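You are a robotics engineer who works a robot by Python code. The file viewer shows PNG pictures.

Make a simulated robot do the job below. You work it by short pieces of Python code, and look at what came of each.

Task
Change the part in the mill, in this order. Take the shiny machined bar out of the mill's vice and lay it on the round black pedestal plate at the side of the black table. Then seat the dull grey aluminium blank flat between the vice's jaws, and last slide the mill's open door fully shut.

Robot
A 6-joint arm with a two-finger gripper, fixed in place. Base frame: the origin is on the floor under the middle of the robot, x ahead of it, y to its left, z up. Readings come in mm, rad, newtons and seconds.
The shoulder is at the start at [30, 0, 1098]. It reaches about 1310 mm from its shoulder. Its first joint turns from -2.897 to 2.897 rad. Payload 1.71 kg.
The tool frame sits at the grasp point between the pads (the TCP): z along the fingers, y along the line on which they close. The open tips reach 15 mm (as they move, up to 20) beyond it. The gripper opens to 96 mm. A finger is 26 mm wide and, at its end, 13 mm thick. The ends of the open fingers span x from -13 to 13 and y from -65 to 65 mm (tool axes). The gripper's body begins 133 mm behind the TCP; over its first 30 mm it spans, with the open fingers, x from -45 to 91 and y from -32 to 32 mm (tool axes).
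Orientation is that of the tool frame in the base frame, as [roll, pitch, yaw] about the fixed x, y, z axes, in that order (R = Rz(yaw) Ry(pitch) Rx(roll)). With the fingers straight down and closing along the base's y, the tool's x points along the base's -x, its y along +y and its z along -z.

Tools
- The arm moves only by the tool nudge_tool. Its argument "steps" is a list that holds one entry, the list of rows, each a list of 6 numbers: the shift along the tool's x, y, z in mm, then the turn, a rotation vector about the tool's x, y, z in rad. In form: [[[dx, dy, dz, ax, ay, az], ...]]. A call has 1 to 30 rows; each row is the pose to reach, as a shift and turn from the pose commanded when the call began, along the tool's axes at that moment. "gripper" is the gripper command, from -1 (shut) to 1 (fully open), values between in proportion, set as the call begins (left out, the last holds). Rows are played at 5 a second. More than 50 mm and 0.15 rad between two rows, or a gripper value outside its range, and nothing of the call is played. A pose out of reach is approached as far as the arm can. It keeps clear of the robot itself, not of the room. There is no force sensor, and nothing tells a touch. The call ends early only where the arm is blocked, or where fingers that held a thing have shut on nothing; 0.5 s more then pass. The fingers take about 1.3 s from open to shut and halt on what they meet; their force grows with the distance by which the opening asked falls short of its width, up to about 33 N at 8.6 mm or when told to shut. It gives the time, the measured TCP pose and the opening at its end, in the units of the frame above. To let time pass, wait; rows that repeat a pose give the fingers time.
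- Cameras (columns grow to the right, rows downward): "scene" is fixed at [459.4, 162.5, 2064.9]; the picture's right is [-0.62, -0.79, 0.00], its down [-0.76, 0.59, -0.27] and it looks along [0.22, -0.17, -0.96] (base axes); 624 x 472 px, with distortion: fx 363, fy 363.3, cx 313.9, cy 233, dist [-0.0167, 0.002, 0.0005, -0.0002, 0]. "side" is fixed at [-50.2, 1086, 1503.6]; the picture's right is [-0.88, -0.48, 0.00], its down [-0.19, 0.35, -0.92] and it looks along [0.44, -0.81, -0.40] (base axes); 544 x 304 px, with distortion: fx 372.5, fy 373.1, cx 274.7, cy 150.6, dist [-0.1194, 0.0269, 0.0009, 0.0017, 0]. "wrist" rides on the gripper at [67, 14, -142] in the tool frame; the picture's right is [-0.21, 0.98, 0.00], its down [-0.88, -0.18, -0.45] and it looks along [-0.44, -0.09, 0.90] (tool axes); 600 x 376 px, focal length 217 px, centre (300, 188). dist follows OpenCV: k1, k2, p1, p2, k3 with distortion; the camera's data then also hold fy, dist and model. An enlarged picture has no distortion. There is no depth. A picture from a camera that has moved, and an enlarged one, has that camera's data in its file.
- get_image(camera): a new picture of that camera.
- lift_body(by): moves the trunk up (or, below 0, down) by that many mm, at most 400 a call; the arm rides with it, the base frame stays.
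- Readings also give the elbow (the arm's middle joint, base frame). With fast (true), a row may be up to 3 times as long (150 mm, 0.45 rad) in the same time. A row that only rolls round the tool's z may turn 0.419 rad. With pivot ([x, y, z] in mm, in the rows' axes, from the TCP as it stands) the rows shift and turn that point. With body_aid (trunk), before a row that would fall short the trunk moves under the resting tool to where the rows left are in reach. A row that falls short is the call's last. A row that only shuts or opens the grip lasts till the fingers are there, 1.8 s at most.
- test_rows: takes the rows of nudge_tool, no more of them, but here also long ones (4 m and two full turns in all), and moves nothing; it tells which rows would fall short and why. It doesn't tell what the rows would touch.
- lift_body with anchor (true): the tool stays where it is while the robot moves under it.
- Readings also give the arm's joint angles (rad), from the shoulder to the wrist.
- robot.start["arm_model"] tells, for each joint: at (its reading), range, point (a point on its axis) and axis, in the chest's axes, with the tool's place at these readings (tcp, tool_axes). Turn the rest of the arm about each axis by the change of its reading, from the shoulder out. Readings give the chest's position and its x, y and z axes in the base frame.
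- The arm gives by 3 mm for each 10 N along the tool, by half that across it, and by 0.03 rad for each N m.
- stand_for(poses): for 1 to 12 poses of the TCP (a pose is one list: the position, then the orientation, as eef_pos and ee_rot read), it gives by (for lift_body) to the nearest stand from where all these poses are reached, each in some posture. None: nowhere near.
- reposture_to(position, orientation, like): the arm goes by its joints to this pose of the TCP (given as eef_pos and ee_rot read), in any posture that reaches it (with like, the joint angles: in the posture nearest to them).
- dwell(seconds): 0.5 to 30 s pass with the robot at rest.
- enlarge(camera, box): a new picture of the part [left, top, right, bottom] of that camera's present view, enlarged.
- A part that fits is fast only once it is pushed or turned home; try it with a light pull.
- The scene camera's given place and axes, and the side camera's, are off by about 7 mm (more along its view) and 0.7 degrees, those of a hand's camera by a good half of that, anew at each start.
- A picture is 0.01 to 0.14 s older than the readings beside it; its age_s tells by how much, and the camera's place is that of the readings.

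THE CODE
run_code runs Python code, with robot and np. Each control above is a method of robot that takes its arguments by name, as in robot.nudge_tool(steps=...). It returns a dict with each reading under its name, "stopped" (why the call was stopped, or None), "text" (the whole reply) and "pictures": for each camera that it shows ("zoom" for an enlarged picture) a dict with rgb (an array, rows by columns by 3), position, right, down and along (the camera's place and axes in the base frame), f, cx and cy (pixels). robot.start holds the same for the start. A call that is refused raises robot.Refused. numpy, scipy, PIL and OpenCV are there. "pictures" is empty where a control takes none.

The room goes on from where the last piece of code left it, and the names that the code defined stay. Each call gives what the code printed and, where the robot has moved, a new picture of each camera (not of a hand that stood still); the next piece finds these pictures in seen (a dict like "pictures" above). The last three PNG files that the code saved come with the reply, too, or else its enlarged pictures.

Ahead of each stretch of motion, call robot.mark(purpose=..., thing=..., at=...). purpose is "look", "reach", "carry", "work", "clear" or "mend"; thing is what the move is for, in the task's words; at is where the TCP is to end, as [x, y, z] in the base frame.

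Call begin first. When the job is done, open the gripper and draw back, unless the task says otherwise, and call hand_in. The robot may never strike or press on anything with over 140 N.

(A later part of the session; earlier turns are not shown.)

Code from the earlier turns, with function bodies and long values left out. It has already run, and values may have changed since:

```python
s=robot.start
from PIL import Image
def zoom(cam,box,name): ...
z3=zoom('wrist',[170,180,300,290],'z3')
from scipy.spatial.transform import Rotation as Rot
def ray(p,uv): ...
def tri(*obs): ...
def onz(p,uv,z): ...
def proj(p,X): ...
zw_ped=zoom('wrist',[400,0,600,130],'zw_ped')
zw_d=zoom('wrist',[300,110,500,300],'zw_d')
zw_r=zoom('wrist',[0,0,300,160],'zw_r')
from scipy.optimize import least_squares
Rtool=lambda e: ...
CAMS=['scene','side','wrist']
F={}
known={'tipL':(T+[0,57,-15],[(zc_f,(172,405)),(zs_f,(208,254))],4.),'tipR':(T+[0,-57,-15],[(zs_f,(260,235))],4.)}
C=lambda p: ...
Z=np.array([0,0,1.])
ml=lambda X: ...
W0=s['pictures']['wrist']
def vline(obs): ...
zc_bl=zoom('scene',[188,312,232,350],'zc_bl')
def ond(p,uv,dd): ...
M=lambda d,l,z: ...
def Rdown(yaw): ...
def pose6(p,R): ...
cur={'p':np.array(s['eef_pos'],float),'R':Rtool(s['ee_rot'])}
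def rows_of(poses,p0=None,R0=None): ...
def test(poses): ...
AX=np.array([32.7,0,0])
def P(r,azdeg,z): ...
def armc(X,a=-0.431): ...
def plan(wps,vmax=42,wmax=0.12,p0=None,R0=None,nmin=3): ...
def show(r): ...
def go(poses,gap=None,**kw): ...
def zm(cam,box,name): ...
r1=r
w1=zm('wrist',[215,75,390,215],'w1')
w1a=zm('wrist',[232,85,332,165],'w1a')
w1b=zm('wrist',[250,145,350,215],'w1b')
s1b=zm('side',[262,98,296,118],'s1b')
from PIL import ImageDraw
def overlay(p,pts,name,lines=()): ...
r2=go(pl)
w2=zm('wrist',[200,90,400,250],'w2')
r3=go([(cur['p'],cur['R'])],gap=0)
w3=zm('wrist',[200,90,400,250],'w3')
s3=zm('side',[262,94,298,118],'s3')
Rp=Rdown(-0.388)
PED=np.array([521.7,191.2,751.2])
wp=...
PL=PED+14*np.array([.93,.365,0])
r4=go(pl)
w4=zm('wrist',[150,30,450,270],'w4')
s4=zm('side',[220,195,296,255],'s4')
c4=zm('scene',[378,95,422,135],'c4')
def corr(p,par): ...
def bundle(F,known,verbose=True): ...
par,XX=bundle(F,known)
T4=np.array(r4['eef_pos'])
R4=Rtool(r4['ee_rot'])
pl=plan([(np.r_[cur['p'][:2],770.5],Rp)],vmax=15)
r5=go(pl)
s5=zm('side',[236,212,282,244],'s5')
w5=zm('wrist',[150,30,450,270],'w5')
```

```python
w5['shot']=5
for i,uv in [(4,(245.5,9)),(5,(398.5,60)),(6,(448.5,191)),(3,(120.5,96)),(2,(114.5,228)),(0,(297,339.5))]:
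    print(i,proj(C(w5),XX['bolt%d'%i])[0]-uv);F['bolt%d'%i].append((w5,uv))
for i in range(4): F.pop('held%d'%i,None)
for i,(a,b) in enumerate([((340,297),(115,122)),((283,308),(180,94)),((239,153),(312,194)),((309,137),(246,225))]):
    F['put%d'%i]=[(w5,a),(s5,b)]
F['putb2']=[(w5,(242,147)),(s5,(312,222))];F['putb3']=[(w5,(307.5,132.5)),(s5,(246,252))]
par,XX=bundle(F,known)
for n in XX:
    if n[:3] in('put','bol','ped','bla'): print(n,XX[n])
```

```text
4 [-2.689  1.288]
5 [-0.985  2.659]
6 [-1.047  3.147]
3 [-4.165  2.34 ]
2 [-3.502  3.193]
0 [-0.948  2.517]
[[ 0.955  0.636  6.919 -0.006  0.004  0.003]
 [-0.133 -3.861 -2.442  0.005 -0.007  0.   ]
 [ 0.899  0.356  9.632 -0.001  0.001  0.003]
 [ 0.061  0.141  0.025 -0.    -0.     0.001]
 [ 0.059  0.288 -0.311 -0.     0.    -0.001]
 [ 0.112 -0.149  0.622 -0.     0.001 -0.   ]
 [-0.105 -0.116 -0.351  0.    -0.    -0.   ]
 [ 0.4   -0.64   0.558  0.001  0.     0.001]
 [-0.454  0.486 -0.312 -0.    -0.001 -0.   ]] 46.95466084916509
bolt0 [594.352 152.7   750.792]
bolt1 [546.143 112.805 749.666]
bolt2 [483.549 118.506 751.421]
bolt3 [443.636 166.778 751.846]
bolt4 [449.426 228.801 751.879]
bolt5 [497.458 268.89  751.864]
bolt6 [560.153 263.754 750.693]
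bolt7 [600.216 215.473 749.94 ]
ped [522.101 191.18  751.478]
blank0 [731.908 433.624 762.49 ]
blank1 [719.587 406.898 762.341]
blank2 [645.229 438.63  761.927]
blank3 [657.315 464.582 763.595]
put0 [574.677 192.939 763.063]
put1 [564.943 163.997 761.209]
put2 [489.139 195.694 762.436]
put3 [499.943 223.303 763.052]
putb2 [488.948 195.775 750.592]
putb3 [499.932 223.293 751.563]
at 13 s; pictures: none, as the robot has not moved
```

```python
robot.mark(purpose='clear',thing='shiny machined bar',at=list(map(float,cur['p'])))
go([(cur['p'],cur['R'])],gap=54)
BL=np.array([688.5,436.0,762.5])
off=np.array([-1.3,-1.8,1.0])
robot.mark(purpose='reach',thing='dull grey aluminium blank',at=list(map(float,BL+Z*12)))
pl=plan([(cur['p']+Z*35,Rp),(cur['p']+(BL-cur['p'])*[.2,.2,0]+Z*65,Rp),(BL-off+Z*52,Rp)]);print(len(pl),test(pl))
r6=go(pl)
w6=zm('wrist',[205,80,395,230],'w6')
s6=zm('side',[150,228,192,268],'s6')
c6=zm('scene',[262,290,332,355],'c6')
```

```text
stopped None pos [533.9 195.4 771.4] mill [239.356 515.693 771.4  ] err [-0.82 -0.91  0.9 ] roterr [-0.001 -0.002 -0.001] gap 53.7 q [-0.382, 0.696, 0.0, 2.911, -0.005, 1.555, 0.771] trunk [-265.0, 125.0] t 14.7
11 every row is in reach
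stopped None pos [688.9 438.1 815.5] mill [177.342 796.909 815.5  ] err [-0.9  0.3  2. ] roterr [-0.002 -0.001 -0.001] gap 53.7 q [-0.599, 0.852, 0.0, 2.428, -0.009, 1.559, 0.988] trunk [-265.0, 125.0] t 17.4
at 17 s; pictures: scene, wrist, side, w6.png, s6.png, c6.png
```

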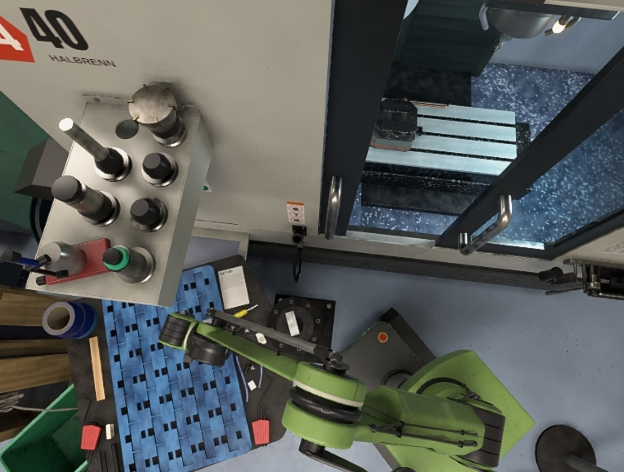

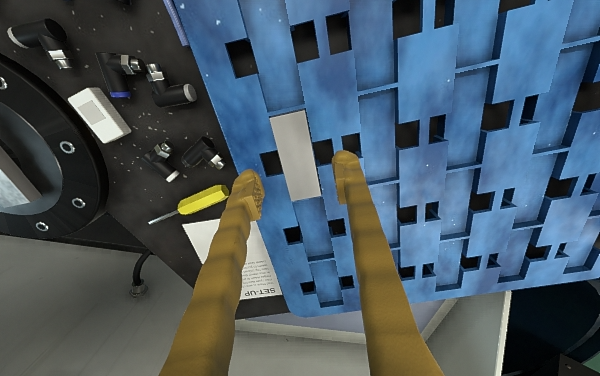

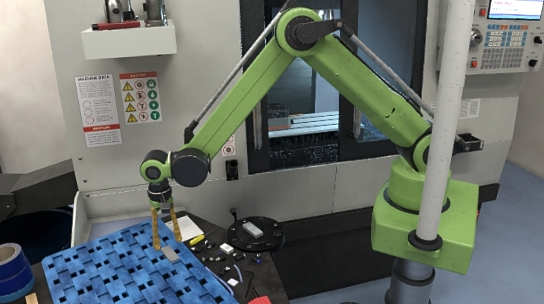

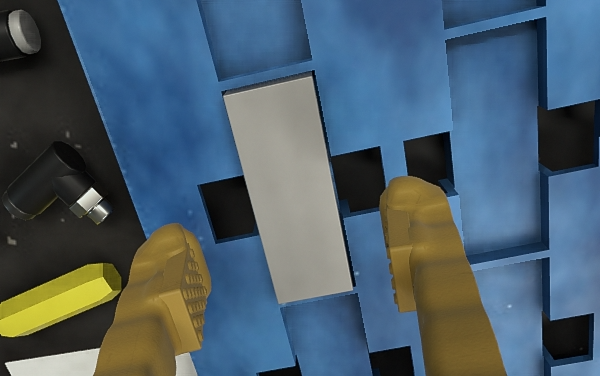

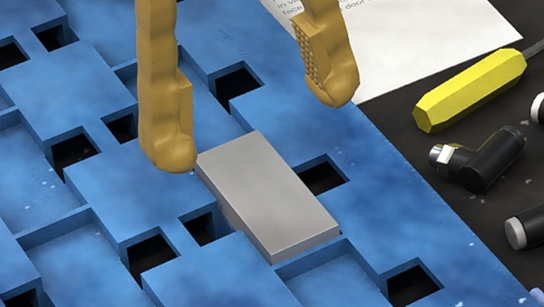

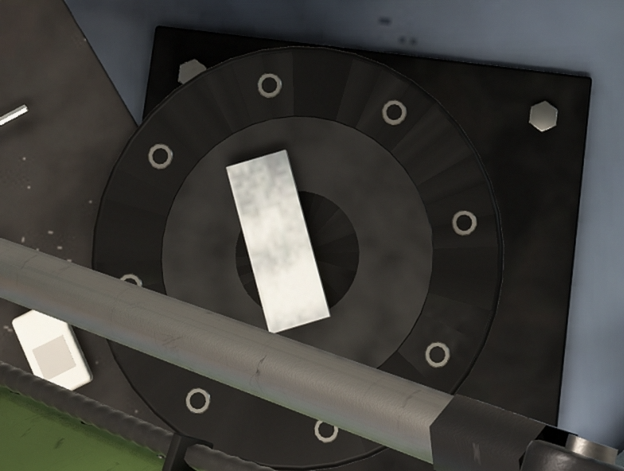

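```python
w6['shot']=6
for i,(a,b,c) in enumerate([((352,289),(196,156),(221,110)),((278,303),(256,130),(326,80)),((223,95),(339,225),(386,369)),((312,76),(271,255),(279,400))]):
    F['blank%d'%i]=[(w6,a),(s6,b),(zc_bl,c),F['blank%d'%i][2]]
F['hRn']=[(w6,(198,185)),(zc_bl,(431,246)),(s6,(350,180))]
F['hRf']=[(w6,(216,243)),(zc_bl,(413,162)),(s6,(327,153))]
F['hLn']=[(w6,(380,146)),(zc_bl,(196,315)),(s6,(200,247))]
F['hLf']=[(zc_bl,(180,230)),(s6,(177,218))]
par,XX=bundle(F,known)
Bc=np.mean([XX['blank%d'%i] for i in range(4)],0)
ax=XX['blank0']+XX['blank1']-XX['blank2']-XX['blank3'];yawB=np.arctan2(ax[1],ax[0]);print(Bc,yawB)
RB=Rot.from_euler('z',yawB).as_matrix()
for n in XX:
    if n[:2] in('bl','hR','hL'): print(n,XX[n],RB.T@(XX[n]-Bc),[np.round(proj(C(p),XX[n])[0]-uv,1) for p,uv in F[n]])
print('tcp',RB.T@(np.array(r6['eef_pos'])-Bc))
s6b=zm('side',[158,243,186,266],'s6b')
w6b=zm('wrist',[250,100,350,165],'w6b')
```

```text
[[ 0.068 -1.1    7.278 -0.007  0.005  0.003]
 [-1.002 -3.428 -4.61   0.004 -0.007 -0.   ]
 [ 0.895  0.209 10.229 -0.001 -0.     0.003]
 [ 0.161  0.097  0.037 -0.    -0.     0.001]
 [ 0.085  0.333 -0.319 -0.     0.    -0.001]
 [ 0.096 -0.093  0.604 -0.     0.001 -0.   ]
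 [-0.122 -0.064 -0.367  0.    -0.    -0.   ]
 [ 0.548 -0.771  0.776  0.001  0.001  0.001]
 [-0.333  0.302 -0.002 -0.    -0.001  0.   ]
 [-0.342  0.151 -0.462 -0.    -0.    -0.   ]] 47.08808602843554
[688.754 435.756 761.174] -0.3918152681150616
blank0 [731.632 433.934 761.44 ] [40.325 14.69   0.266] [array([-0.1,  0.5]), array([-2.8,  0.1]), array([1.2, 0.4]), array([ 0.2, -0.3])]
blank1 [720.64  406.687 760.958] [ 40.571 -14.69   -0.215] [array([ 0.6, -0. ]), array([ 1.8, -0.3]), array([-0.7,  0.2]), array([-0.8,  0.2])]
blank2 [645.605 437.37  761.08 ] [-40.495 -14.985  -0.094] [array([-0.2, -0.1]), array([0.7, 0.1]), array([-0.7, -0.2]), array([-0.2, -0.1])]
blank3 [657.137 465.034 761.216] [-40.4    14.985   0.043] [array([-0.3, -0.5]), array([0.4, 0.2]), array([-0.4, -0.5]), array([0.3, 0.6])]
hRn [665.558 409.66  757.068] [-11.472 -32.976  -4.105] [array([-0.1, -0. ]), array([-0.1, -0.1]), array([0.1, 0.1])]
hRf [687.411 400.661 756.859] [ 12.161 -32.948  -4.315] [array([-0.1,  0.1]), array([0.5, 0.2]), array([-0.9, -0. ])]
hLn [690.89  471.571 756.574] [-11.702  33.917  -4.599] [array([0.1, 0.1]), array([-0.1,  0. ]), array([0.3, 0.1])]
hLf [712.938 462.495 756.205] [12.141 33.948 -4.969] [array([-0.3, -0.1]), array([0.5, 0.1])]
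tcp [-0.76   2.222 54.326]
at 17 s; pictures: s6b.png, w6b.png
```

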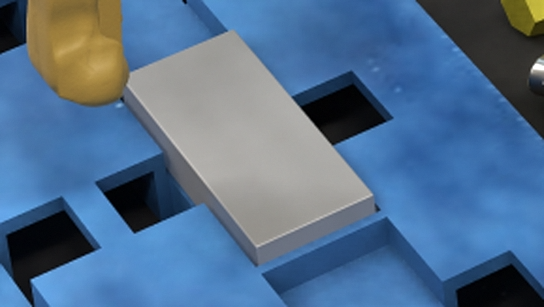

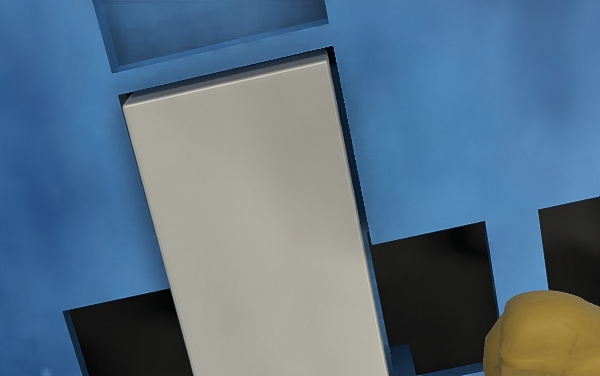

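```python
def crop(p,box,k,name,lines=(),gain=1.0):
    im=Image.fromarray(np.clip(p['rgb']*gain,0,255).astype('uint8')).crop(box);im=im.resize((im.width*k,im.height*k),Image.BICUBIC);dr=ImageDraw.Draw(im)
    for ln in lines:
        uv=(proj(C(p),np.array(ln))+.5-box[:2])*k-.5;dr.line([tuple(x) for x in uv],fill=(255,0,0))
    im.save(name+'.png')
s6c=zm('side',[146,228,188,254],'s6c')
T6=np.array(r6['eef_pos']);R6=Rtool(r6['ee_rot'])
def fl(T,R,g):
    ln=[]
    for sy in (1,-1):
        for z in (0,10,19): ln.append([T+R@np.array(x) for x in [(-13,sy*g,z),(13,sy*g,z),(13,sy*(g+17),z)]])
    return ln
crop(s6c,(40,60,500,300),3,'o1',fl(T6,R6,27.5))
crop(s3,(90,40,300,200),6,'o2')
crop(s5,(100,40,330,260),5,'o3',gain=1.3)
```

```text
at 17 s; pictures: o1.png, o2.png, o3.png
```

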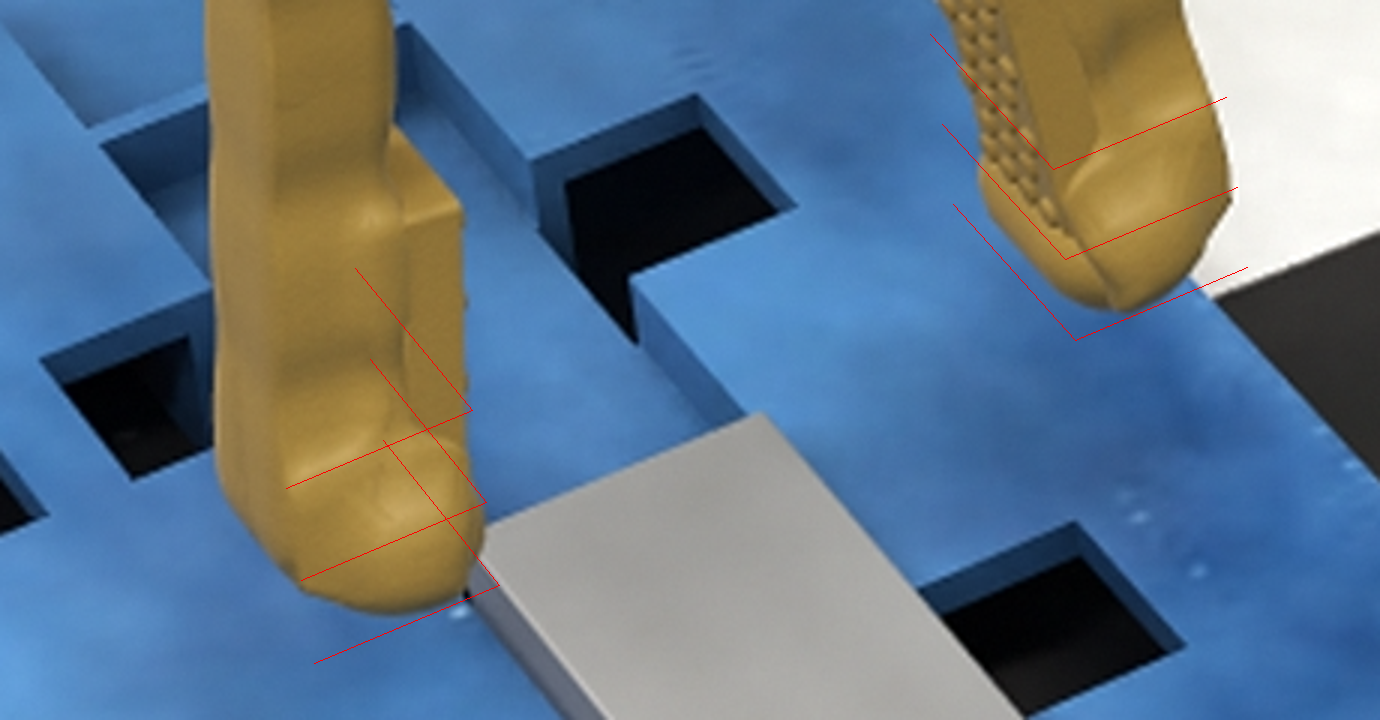

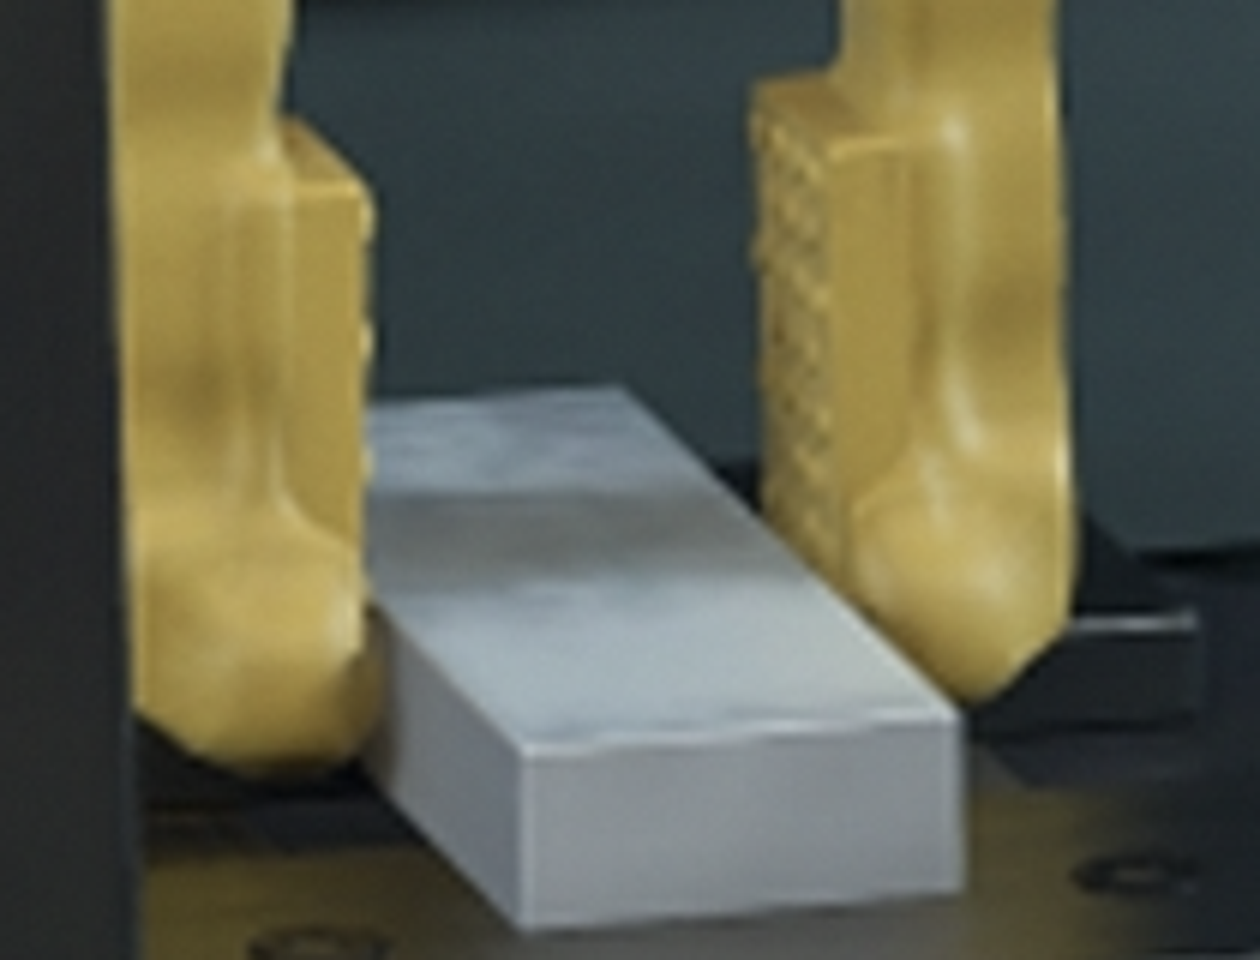

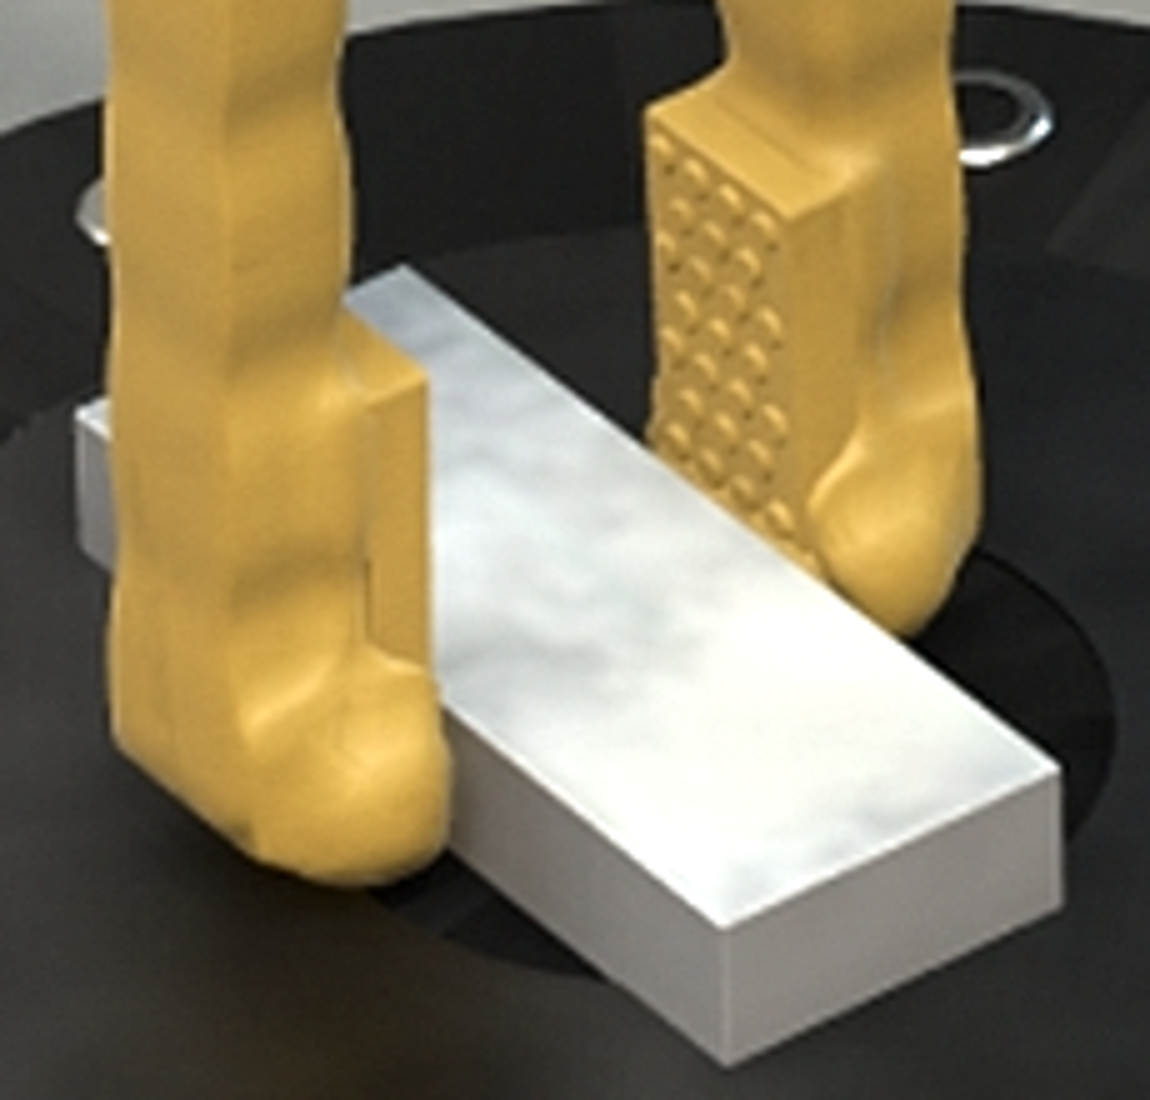

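```python
def toolcam(p,r):
    q=C(p);T=np.array(r['eef_pos']);R=Rtool(r['ee_rot'])
    q=dict(q);q['position']=R.T@(q['position']-T)
    for k in('right','down','along'): q[k]=R.T@q[k]
    return q
def fitrect(q,uvs,Lx=80.3,Ly=29.8,v0=None):
    # corners: far-left, far-right, near-right, near-left in the tool frame
    loc=np.array([[-Lx/2,Ly/2,0],[-Lx/2,-Ly/2,0],[Lx/2,-Ly/2,0],[Lx/2,Ly/2,0]])
    f=lambda v:np.r_[(proj(q,Rot.from_rotvec(v[3:]).apply(loc)+v[:3])-np.array(uvs)).ravel(),v[3:5]/0.03]
    o=least_squares(f,np.array([0,0,10,0,0,0.]));return o.x,o.fun
print(fitrect(toolcam(w4,r4),[(340,297),(283,308),(239,153),(309,137)]))
print(fitrect(toolcam(w3,r3),[(359,305),(274,321),(206,87),(314,64)]))
print(fitrect(toolcam(w6,r6),[(352,289),(278,303),(223,95),(312,76)]))
```

```text
(array([ 0.376, -2.453,  9.55 ,  0.01 , -0.004,  0.   ]), array([ 0.012,  0.281,  0.161, -0.308, -0.158, -0.159,  0.018,  0.175,  0.339, -0.118]))
(array([ 1.766, -1.101,  9.035,  0.01 ,  0.011,  0.004]), array([ 0.433,  0.244, -0.503, -0.266,  0.298,  0.289, -0.243, -0.27 ,  0.334,  0.351]))
(array([-0.377, -2.072, 53.597,  0.002,  0.001,  0.005]), array([ 0.327,  0.079, -0.439, -0.153,  0.175,  0.337, -0.083, -0.271,  0.055,  0.037]))
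at 17 s; pictures: none, as the robot has not moved
```

```python
for p,r in [(W0,s),(w1,r1),(w2,r2),(w3,r3),(w4,r4),(w5,r5),(w6,r6)]:
    T_=np.array(r['eef_pos']);R_=Rtool(r['ee_rot'])
    print(R_.T@(p['position']-T_),R_.T@p['right'],R_.T@p['along'])
T_=np.array(s['eef_pos']);R_=Rtool(s['ee_rot'])
NOM={'position':R_.T@(W0['position']-T_),'right':R_.T@W0['right'],'down':R_.T@W0['down'],'along':R_.T@W0['along']}
def tcam(p):
    q=dict(p);q.update(NOM);q.pop('shot',None);return C(q)
def toolpose(p):
    B=np.stack([p['right'],p['down'],p['along']],1);Bn=np.stack([NOM['right'],NOM['down'],NOM['along']],1)
    R=Rot.from_matrix(B@Bn.T).as_matrix();return p['position']-R@NOM['position'],R
print(fitrect(tcam(w4),[(340,297),(283,308),(239,153),(309,137)])[0])
print(fitrect(tcam(w3),[(359,305),(274,321),(206,87),(314,64)])[0])
print(fitrect(tcam(w6),[(352,289),(278,303),(223,95),(312,76)])[0])
print([toolpose(p)[0] for p in (w1,w2,w3,w4,w5,w6)],cur['p'])
```

```text
[  66.234   14.355 -142.642] [-0.207  0.978  0.001] [-0.435 -0.093  0.896]
[  68.55    13.693 -142.15 ] [-0.206  0.979 -0.002] [-0.436 -0.09   0.895]
[  67.418   13.264 -144.349] [-0.205  0.979 -0.002] [-0.435 -0.09   0.896]
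[  68.129   14.261 -141.963] [-0.206  0.979 -0.004] [-0.438 -0.089  0.895]
[  66.522   12.315 -145.075] [-0.205  0.979 -0.001] [-0.432 -0.09   0.897]
[  67.464   15.704 -143.146] [-0.206  0.979  0.001] [-0.433 -0.092  0.896]
[  66.315   14.111 -141.356] [-0.207  0.978  0.   ] [-0.433 -0.092  0.897]
[-0.586 -1.644 10.59   0.011 -0.005  0.002]
[ 0.115 -1.692  8.833  0.012  0.013  0.006]
[-1.02  -1.701 52.577  0.002 -0.     0.005]
[array([ 837.821, -508.999, 1046.493]), array([ 845.915, -514.12 ,  987.054]), array([ 846.373, -513.967,  986.488]), array([532.61 , 193.012, 813.418]), array([531.955, 196.628, 772.798]), array([688.5  , 438.212, 814.037])] [689.8 437.8 813.5]
at 17 s; pictures: none, as the robot has not moved
```

```python
NOM['position']=np.array([67.2,14.0,-142.9])
tg=cur['p']+cur['R']@np.array([-0.3,0.3,42.5])
pl=plan([(tg,Rp)],vmax=10);print(len(pl))
r7=go(pl,gap=36)
w7=zm('wrist',[200,90,400,250],'w7')
s7=zm('side',[154,240,190,266],'s7')
```

```text
7
stopped None pos [689.3 437.4 776.3] mill [178.12  796.697 776.3  ] err [-0.891 -0.564  5.3  ] roterr [ 0.001 -0.002  0.001] gap 35.5 q [-0.599, 0.913, 0.0, 2.48, -0.009, 1.557, 0.986] trunk [-265.0, 125.0] t 19.1
at 19 s; pictures: scene, wrist, side, w7.png, s7.png
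```

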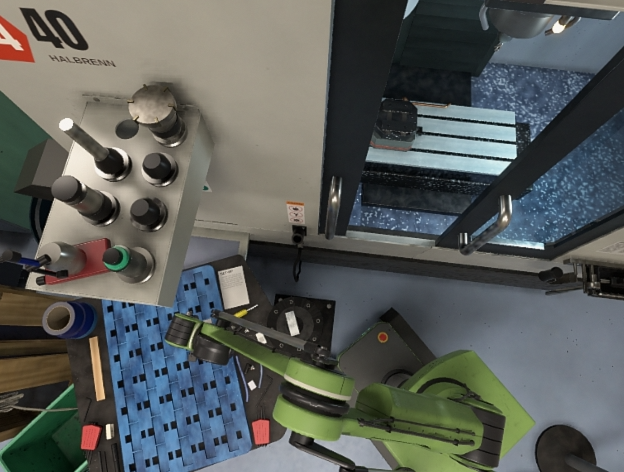

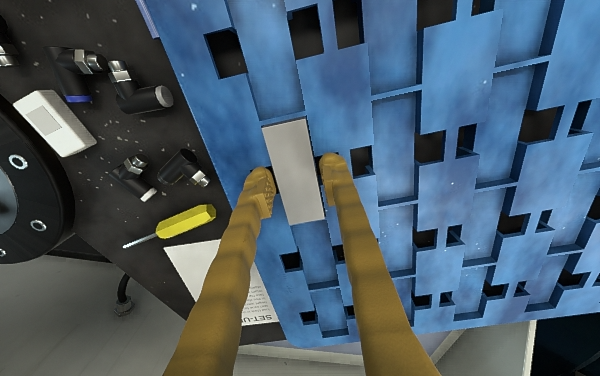

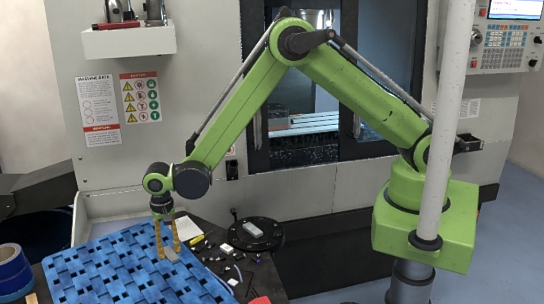

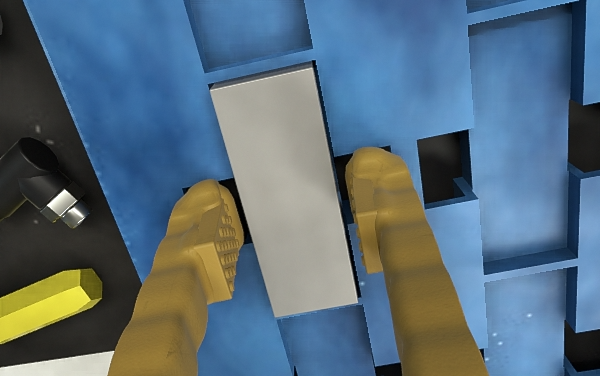

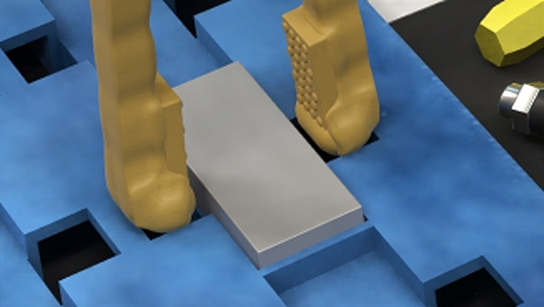

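```python
print(fitrect(tcam(w7),[(357,302),(275,318),(210,89),(312,67)])[0],toolpose(w7)[0])
r8=go([(cur['p'],cur['R'])],gap=0)
w8=zm('wrist',[200,90,400,250],'w8')
s8=zm('side',[154,240,190,266],'s8')
```

```text
[-0.703 -2.572 14.217  0.013 -0.018  0.003] [688.624 437.208 775.428]
stopped None pos [689.3 437.2 776.2] mill [178.262 796.556 776.2  ] err [-0.891 -0.764  5.2  ] roterr [ 0.     0.004 -0.001] gap 30.1 q [-0.597, 0.915, 0.0, 2.48, -0.007, 1.56, 0.984] trunk [-265.0, 125.0] t 20.3
at 20 s; pictures: scene, wrist, side, w8.png, s8.png
```

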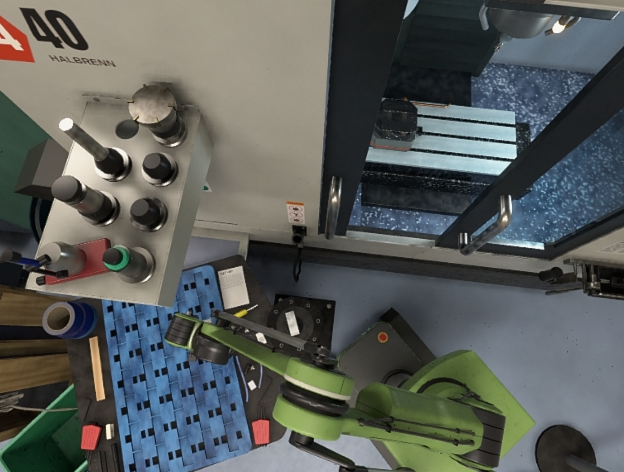

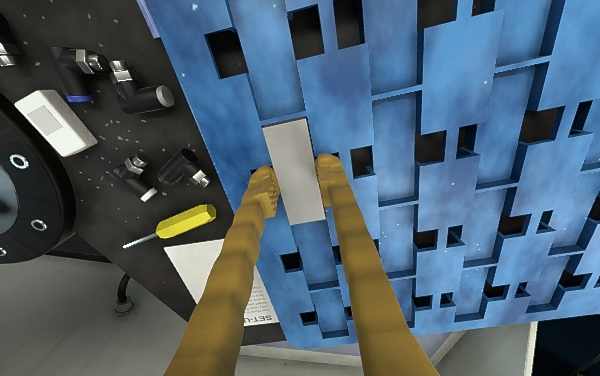

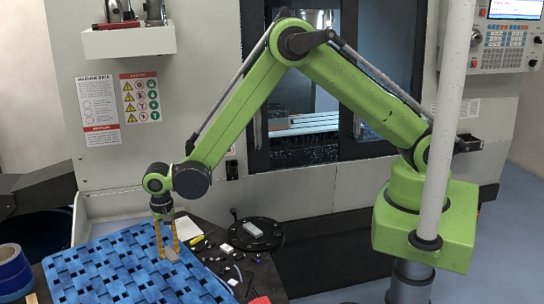

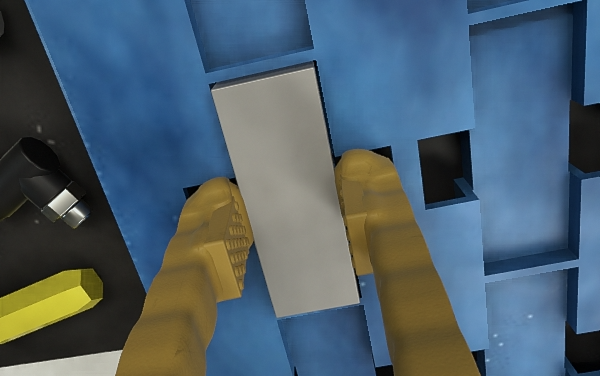

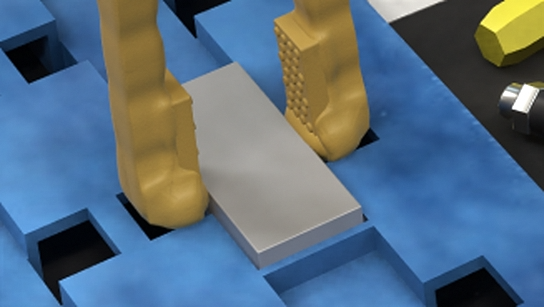

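```python
VD,VL=961.8,234.0
robot.mark(purpose='carry',thing='dull grey aluminium blank',at=list(map(float,M(VD,VL,985))))
pl=[(cur['p']+Z*h,Rp) for h in (5,11,20,32,42)]
r9=go(pl)
w9=zm('wrist',[200,90,400,250],'w9')
s9=zm('side',[152,232,192,266],'s9')
```

```text
stopped None pos [690.1 438.4 811.5] mill [177.979 797.97  811.5  ] err [-0.091  0.436 -1.5  ] roterr [-0.001  0.005 -0.001] gap 30.1 q [-0.597, 0.857, 0.0, 2.429, -0.007, 1.56, 0.983] trunk [-265.0, 125.0] t 21.8
at 22 s; pictures: scene, wrist, side, w9.png, s9.png
```

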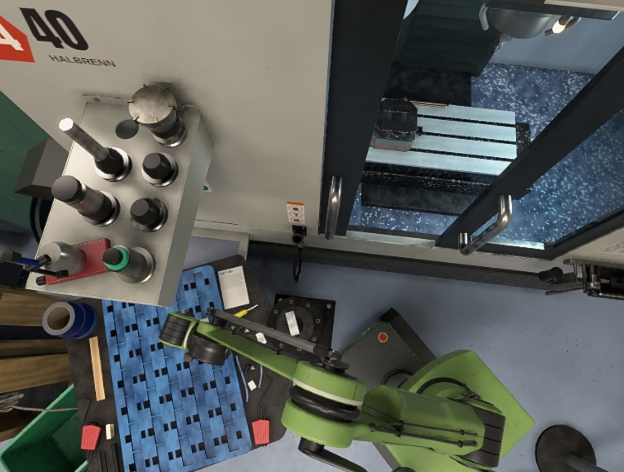

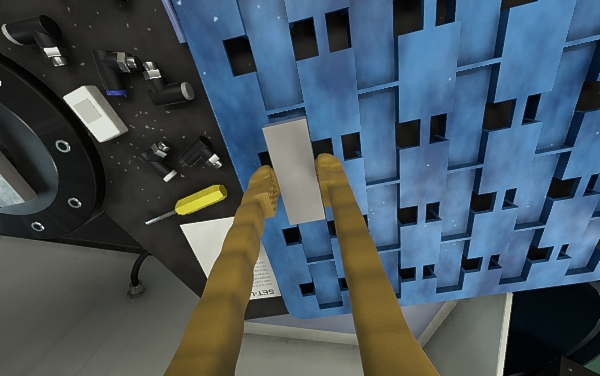

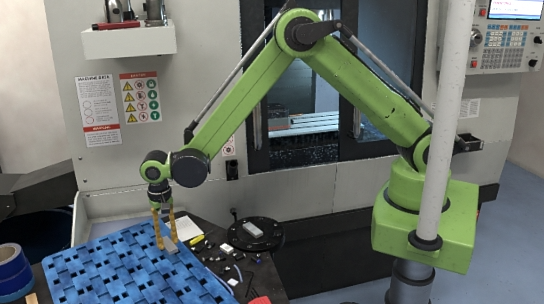

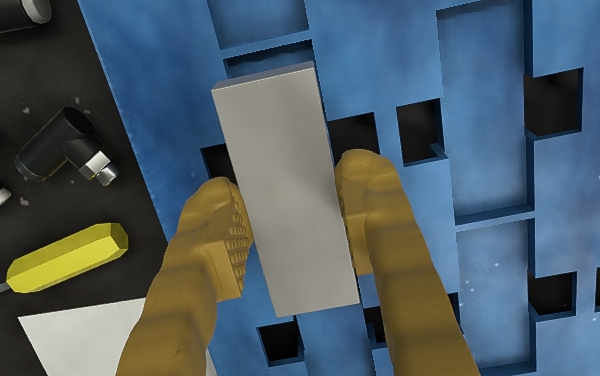

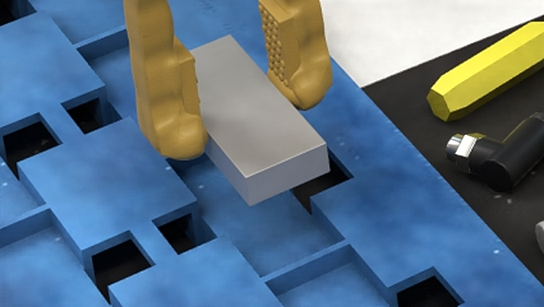

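```python
Rv=Rdown(np.pi/4)
off=np.array([-1.0,-0.2,1.8])
wp=[(P(570,23,895),Rdown(-.15)),(P(482,1,980),Rdown(.15)),(P(500,-17,1025),Rdown(.35)),(M(620,226,1036),Rdown(.55)),(M(880,232,1036),Rv),(M(VD,VL,1015)-off,Rv)]
pl=plan(wp,vmax=45);print(len(pl),test(pl))
for p,R in pl: print(ml(p).round(),np.linalg.norm((p-AX)[:2]).round(),end='; ')
assert len(pl)<=30 and 'every row' in test(pl)
r10=go(pl)
w10=zm('wrist',[200,90,400,250],'w10')
s10=zm('side',[262,92,298,118],'s10')
c10=zm('scene',[372,85,432,140],'c10')
```

```text
29 every row is in reach
[180. 781. 818.] 774.0; [183. 748. 827.] 742.0; [191. 707. 840.] 704.0; [200. 666. 853.] 667.0; [211. 627. 867.] 632.0; [224. 587. 881.] 599.0; [238. 549. 896.] 568.0; [255. 512. 912.] 541.0; [275. 477. 928.] 520.0; [299. 445. 945.] 504.0; [324. 412. 960.] 492.0; [349. 381. 975.] 484.0; [375. 348. 989.] 479.0; [ 399.  315. 1003.] 476.0; [ 427.  284. 1015.] 481.0; [ 461.  259. 1025.] 498.0; [ 502.  245. 1030.] 528.0; [ 544.  234. 1033.] 562.0; [ 587.  228. 1035.] 600.0; [ 631.  226. 1036.] 641.0; [ 674.  226. 1036.] 682.0; [ 718.  227. 1036.] 724.0; [ 761.  228. 1036.] 766.0; [ 805.  230. 1036.] 809.0; [ 848.  231. 1036.] 851.0; [ 892.  232. 1035.] 894.0; [ 930.  234. 1025.] 931.0; [ 953.  234. 1017.] 953.0; [ 962.  235. 1013.] 963.0; stopped None pos [ 843.9 -513.  1017.2] mill [ 959.473  233.982 1017.2  ] err [-2.658  1.432  4.   ] roterr [-0.003  0.001  0.001] gap 30.1 q [0.572, 0.923, 0.0, 1.824, 0.005, 1.555, -1.358] trunk [-265.0, 125.0] t 28.0
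at 28 s; pictures: scene, wrist, side, w10.png, s10.png, c10.png
```

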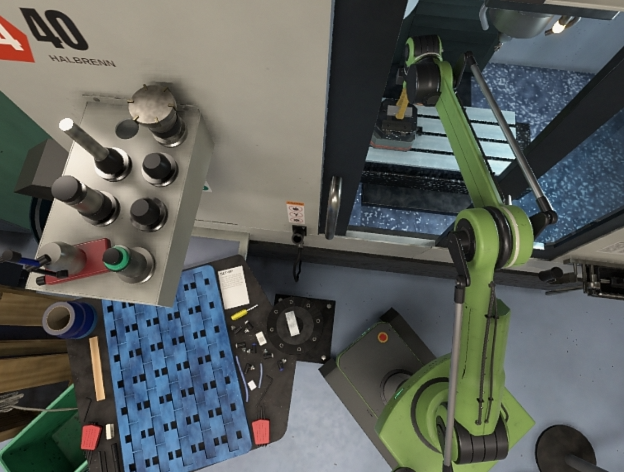

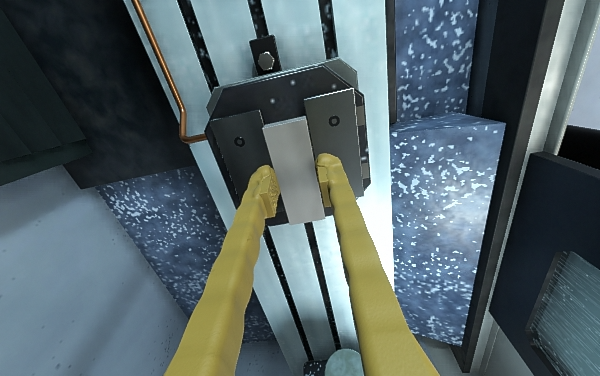

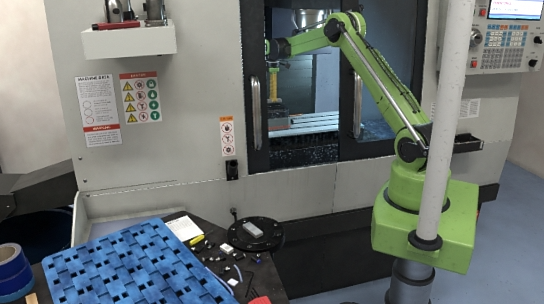

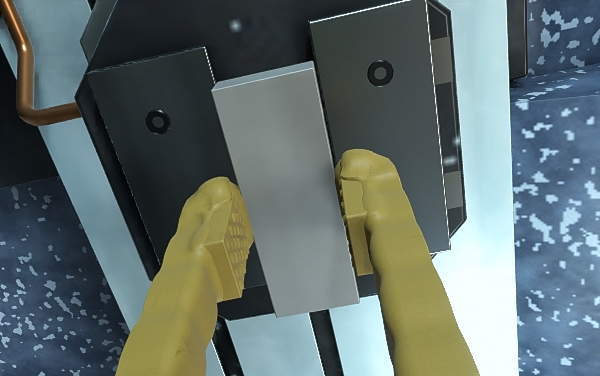

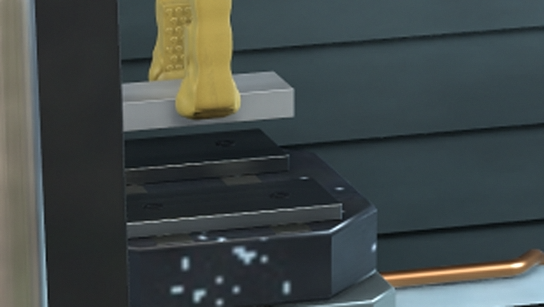

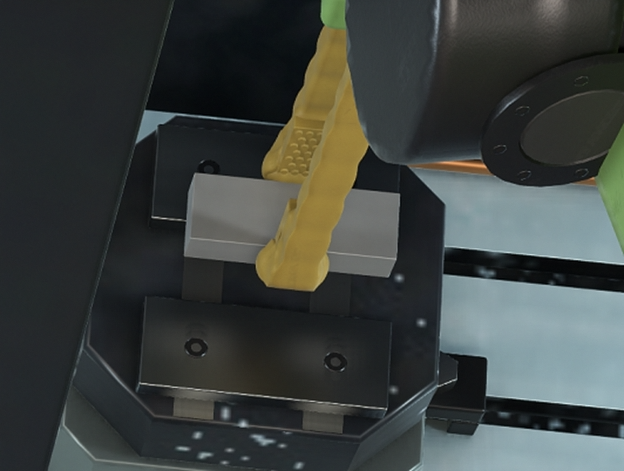

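```python
w10['shot']=7
for n,uv in [('jF_rr',(310,23)),('jR_fr',(204,47)),('scrFR',(380,73)),('scrRR',(158,121)),('jF_fl',(450,248))]:
    print(n,proj(C(w10),XX[n])[0]-uv);F[n].append((w10,uv))
F['hb0']=[(w10,(212,90)),(c10,(400,194)),(s10,(274,71))]
F['hb1']=[(w10,(314,68)),(c10,(397,259)),(s10,(294,87))]
F['hb2']=[(w10,(359,302)),(c10,(186,238))]
F['hb3']=[(w10,(276,317)),(c10,(194,173))]
F['hb1b']=[(w10,(313,61)),(c10,(389,277)),(s10,(295,116))]
F['floorR']=[(c4,(447,229)),(s1b,(307,130))]
par,XX=bundle(F,known)
for n in XX:
    if n[:2] in('hb','jF','jR','sc','ja','fl'): print(n,ml(XX[n]),[np.round(proj(C(p),XX[n])[0]-uv,1) for p,uv in F[n]])
print(ml(np.mean([XX['hb%d'%i] for i in range(4)],0)),ml(toolpose(w10)[0]),ml(cur['p']))
```

```text
jF_rr [  1.336 -10.901]
jR_fr [  2.229 -10.443]
scrFR [ 3.847 -9.402]
scrRR [ 4.224 -6.177]
jF_fl [ 1.394 -4.366]
[[-1.058 -0.062  5.68  -0.007  0.004  0.002]
 [-0.438 -3.917 -6.535  0.004 -0.008 -0.   ]
 [ 2.669 -0.897  8.78  -0.003  0.     0.003]
 [ 0.277  0.182  0.134 -0.001 -0.     0.001]
 [ 0.068  0.244 -0.331 -0.     0.    -0.001]
 [ 0.123 -0.09   0.814 -0.     0.001 -0.   ]
 [-0.088 -0.066 -0.193  0.    -0.    -0.   ]
 [ 0.515 -0.731  0.811  0.001  0.001  0.   ]
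 [-0.351  0.407  0.071 -0.    -0.    -0.   ]
 [-0.367  0.044 -0.594 -0.    -0.    -0.   ]
 [ 0.044 -0.117 -0.427 -0.    -0.     0.002]] 53.575731760839616
jawscrewL [921.373 263.808 965.359] [array([0.7, 0.7]), array([-0.2,  0.4]), array([1.4, 0.2]), array([-0.2, -0. ]), array([0. , 0.1])]
scrFR [921.407 207.752 965.15 ] [array([1.3, 0.1]), array([0.3, 0.3]), array([0.6, 0.3]), array([ 0.5, -0.5]), array([ 0.5, -0.2])]
scrRR [1004.808  207.791  964.759] [array([0.7, 0.1]), array([0.3, 0.7]), array([ 0.3, -0.5]), array([ 0.2, -0.2]), array([0.1, 0.2])]
scrRL [1004.049  263.874  965.937] [array([0. , 0.5]), array([ 0.5, -0.2]), array([-0.2,  0.8])]
jF_fr [903.048 186.198 964.222] [array([-0.6,  1.1]), array([ 0.3, -0.3]), array([-0.7, -0.5]), array([-0. ,  0.4]), array([-0.9,  0.8])]
jF_fl [903.28  285.356 964.336] [array([0.3, 0.4]), array([-0.4, -0.5]), array([-1. ,  1.4])]
jF_rl [943.78  285.518 962.77 ] [array([-0.,  0.]), array([-0.2, -0.3]), array([0. , 0.2]), array([0.2, 0.1])]
jF_rr [942.807 186.293 965.158] [array([ 0.1, -0.4]), array([-0.2, -0.4]), array([ 0.1, -0.2]), array([ 0.1, -0.3]), array([-0.4,  0. ])]
jR_fr [980.374 186.178 964.5  ] [array([-0.4, -0.4]), array([-1. ,  0.2]), array([-0.6,  0.4]), array([ 0.3, -0.3])]
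hb0 [ 973.549  194.706 1004.935] [array([ 0.1, -0.1]), array([-0.1, -0.3]), array([0.1, 0.1])]
hb1 [ 943.881  194.747 1005.526] [array([ 0.3, -0.3]), array([-0.2, -0.6]), array([-0. ,  0.3])]
hb2 [ 944.406  276.683 1003.291] [array([-0.5,  0.7]), array([0.4, 0.8])]
hb3 [ 973.954  275.802 1004.253] [array([ 0.3, -0.3]), array([-0.2, -0.4])]
hb1b [943.9   194.561 992.879] [array([ 0. , -0.6]), array([-0.2, -0. ]), array([-0.7, -0.2])]
floorR [979.704 185.584 957.873] [array([-0.4, -0.2]), array([ 0.5, -0. ])]
[ 958.947  235.484 1004.501] [ 958.981  235.192 1017.86 ] [ 962.366  234.849 1013.2  ]
at 28 s; pictures: none, as the robot has not moved
```

```python
p0=cur['p'].copy()
pl=[(p0+M(a*2.7,a*0.3,-h),Rv) for a,h in [(.4,4),(.8,11),(1,18),(1,24),(1,29),(1,32),(1,33.8)]]
r11=go(pl)
w11=zm('wrist',[200,70,400,250],'w11')
s11=zm('side',[262,94,298,118],'s11')
c11=zm('scene',[372,85,432,140],'c11')
```

```text
stopped None pos [ 848.4 -515.9  986.1] mill [964.706 235.113 986.1  ] err [-0.28   0.229  6.7  ] roterr [-0.001  0.     0.001] gap 30.1 q [0.572, 0.962, 0.0, 1.864, 0.007, 1.557, -1.358] trunk [-265.0, 125.0] t 29.5
at 30 s; pictures: scene, wrist, side, w11.png, s11.png, c11.png
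```

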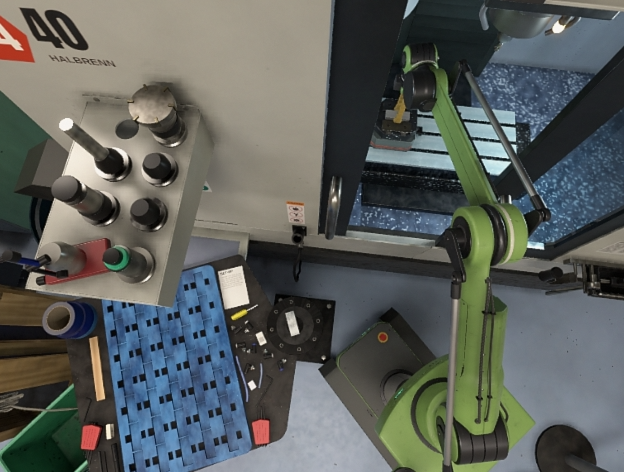

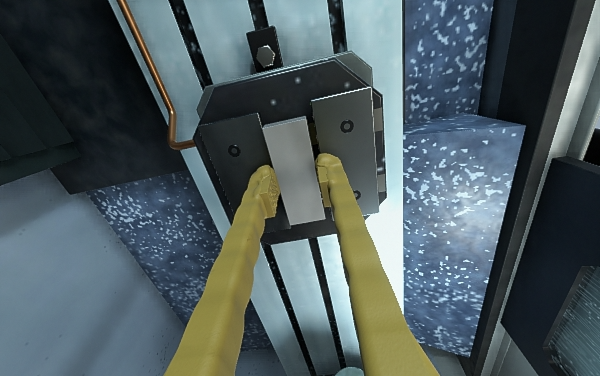

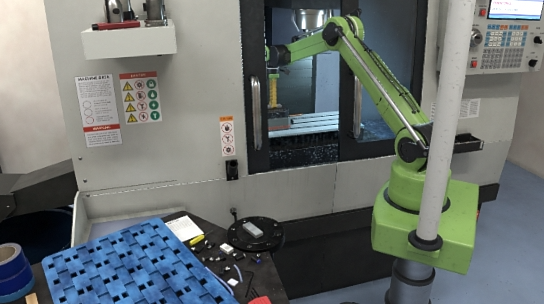

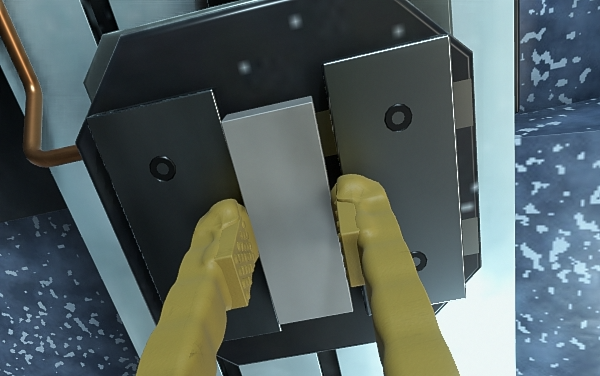

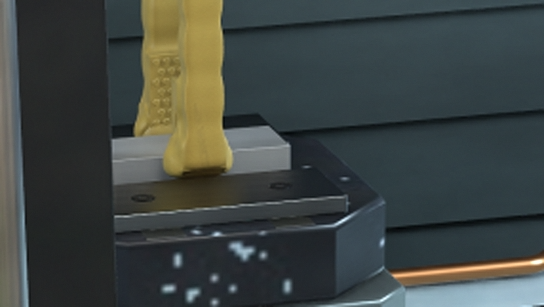

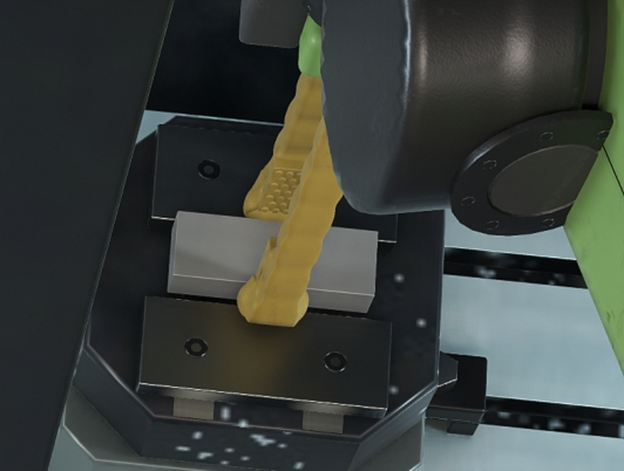

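```python
w11['shot']=8
for n,uv in [('jF_rr',(324,64)),('jR_fr',(211,90)),('scrFR',(398,117)),('scrRR',(162,168)),('jF_fl',(465,297)),('jF_fr',(449,36))]:
    F[n].append((w11,uv))
F['sb0']=[(w11,(222,122)),(c11,(377,231)),(s11,(270,126))]
F['sb1']=[(w11,(313,102)),(c11,(375,294)),(s11,(290,142))]
F['sb2']=[(w11,(352,311)),(c11,(169,274))]
F['sb3']=[(w11,(279,324)),(c11,(177,211))]
F['sb1b']=[(w11,(312,96)),(c11,(368,311))]
par,XX=bundle(F,known)
for n in XX:
    if n[:2] in('sb','jF','jR','fl'): print(n,ml(XX[n]),[np.round(proj(C(p),XX[n])[0]-uv,1) for p,uv in F[n]])
```

```text
[[-1.151  0.12   5.84  -0.006  0.004  0.003]
 [-0.461 -3.851 -6.102  0.004 -0.008  0.   ]
 [ 2.541 -0.611  8.999 -0.003  0.     0.003]
 [ 0.22   0.132  0.093 -0.    -0.     0.001]
 [ 0.068  0.256 -0.374 -0.     0.    -0.001]
 [ 0.133 -0.072  0.798 -0.     0.001 -0.   ]
 [-0.077 -0.044 -0.214  0.     0.    -0.   ]
 [ 0.524 -0.746  0.81   0.001  0.001  0.   ]
 [-0.341  0.393  0.068 -0.    -0.    -0.   ]
 [-0.379  0.078 -0.572 -0.    -0.    -0.   ]
 [-0.181 -0.487 -0.683  0.    -0.001  0.001]
 [ 0.248  0.371  0.323 -0.     0.     0.001]] 56.76791878425366
jF_fr [903.346 186.054 964.22 ] [array([-0.7,  1. ]), array([ 0.4, -0.3]), array([-0.7, -0.7]), array([0. , 0.3]), array([-0.9,  0.7]), array([-0.1, -0.3])]
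jF_fl [903.557 285.128 964.252] [array([0.5, 0.5]), array([-0.6, -0.7]), array([-0.8,  1.4]), array([-0.5,  0.4])]
jF_rl [944.141 285.329 962.672] [array([-0.1, -0. ]), array([-0.2, -0.3]), array([0. , 0.2]), array([0.1, 0. ])]
jF_rr [943.162 186.011 964.948] [array([ 0.2, -0.3]), array([-0.3, -0.4]), array([-0. , -0.2]), array([ 0. , -0.4]), array([-0.4, -0.1]), array([-0.2,  0.5])]
jR_fr [980.777 185.942 964.356] [array([-0.4, -0.5]), array([-0.9,  0.3]), array([-0.6,  0.4]), array([ 0.3, -0.2]), array([ 0.1, -0.1])]
floorR [980.053 185.371 957.781] [array([-0.4, -0.2]), array([ 0.6, -0. ])]
sb0 [978.536 195.24  972.618] [array([-0.1, -0.3]), array([0.3, 0.5]), array([-0.9, -0.2])]
sb1 [948.77  195.246 974.062] [array([0.1, 0.2]), array([-0.2, -0.3]), array([0.6, 0.2])]
sb2 [949.628 277.346 971.277] [array([-0.4,  0.5]), array([0.3, 0.6])]
sb3 [978.803 276.343 972.292] [array([ 0.3, -0.3]), array([-0.1, -0.4])]
sb1b [948.744 195.033 962.02 ] [array([ 0.1, -0.3]), array([-0.3, -0.2])]
at 30 s; pictures: none, as the robot has not moved
```

```python
robot.mark(purpose='clear',thing='dull grey aluminium blank',at=list(map(float,cur['p']+Z*50)))
r12=go([(cur['p'],cur['R'])],gap=52)
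w12=zm('wrist',[200,70,400,250],'w12')
s12=zm('side',[262,94,298,118],'s12')
c12=zm('scene',[372,85,432,140],'c12')
```

```text
stopped None pos [ 848.7 -516.2  985.5] mill [965.13  235.113 985.5  ] err [ 0.02  -0.071  6.1  ] roterr [-0.002  0.001  0.001] gap 51.1 q [0.572, 0.963, 0.0, 1.862, 0.007, 1.559, -1.358] trunk [-265.0, 125.0] t 30.5
at 31 s; pictures: scene, wrist, side, w12.png, s12.png, c12.png
```

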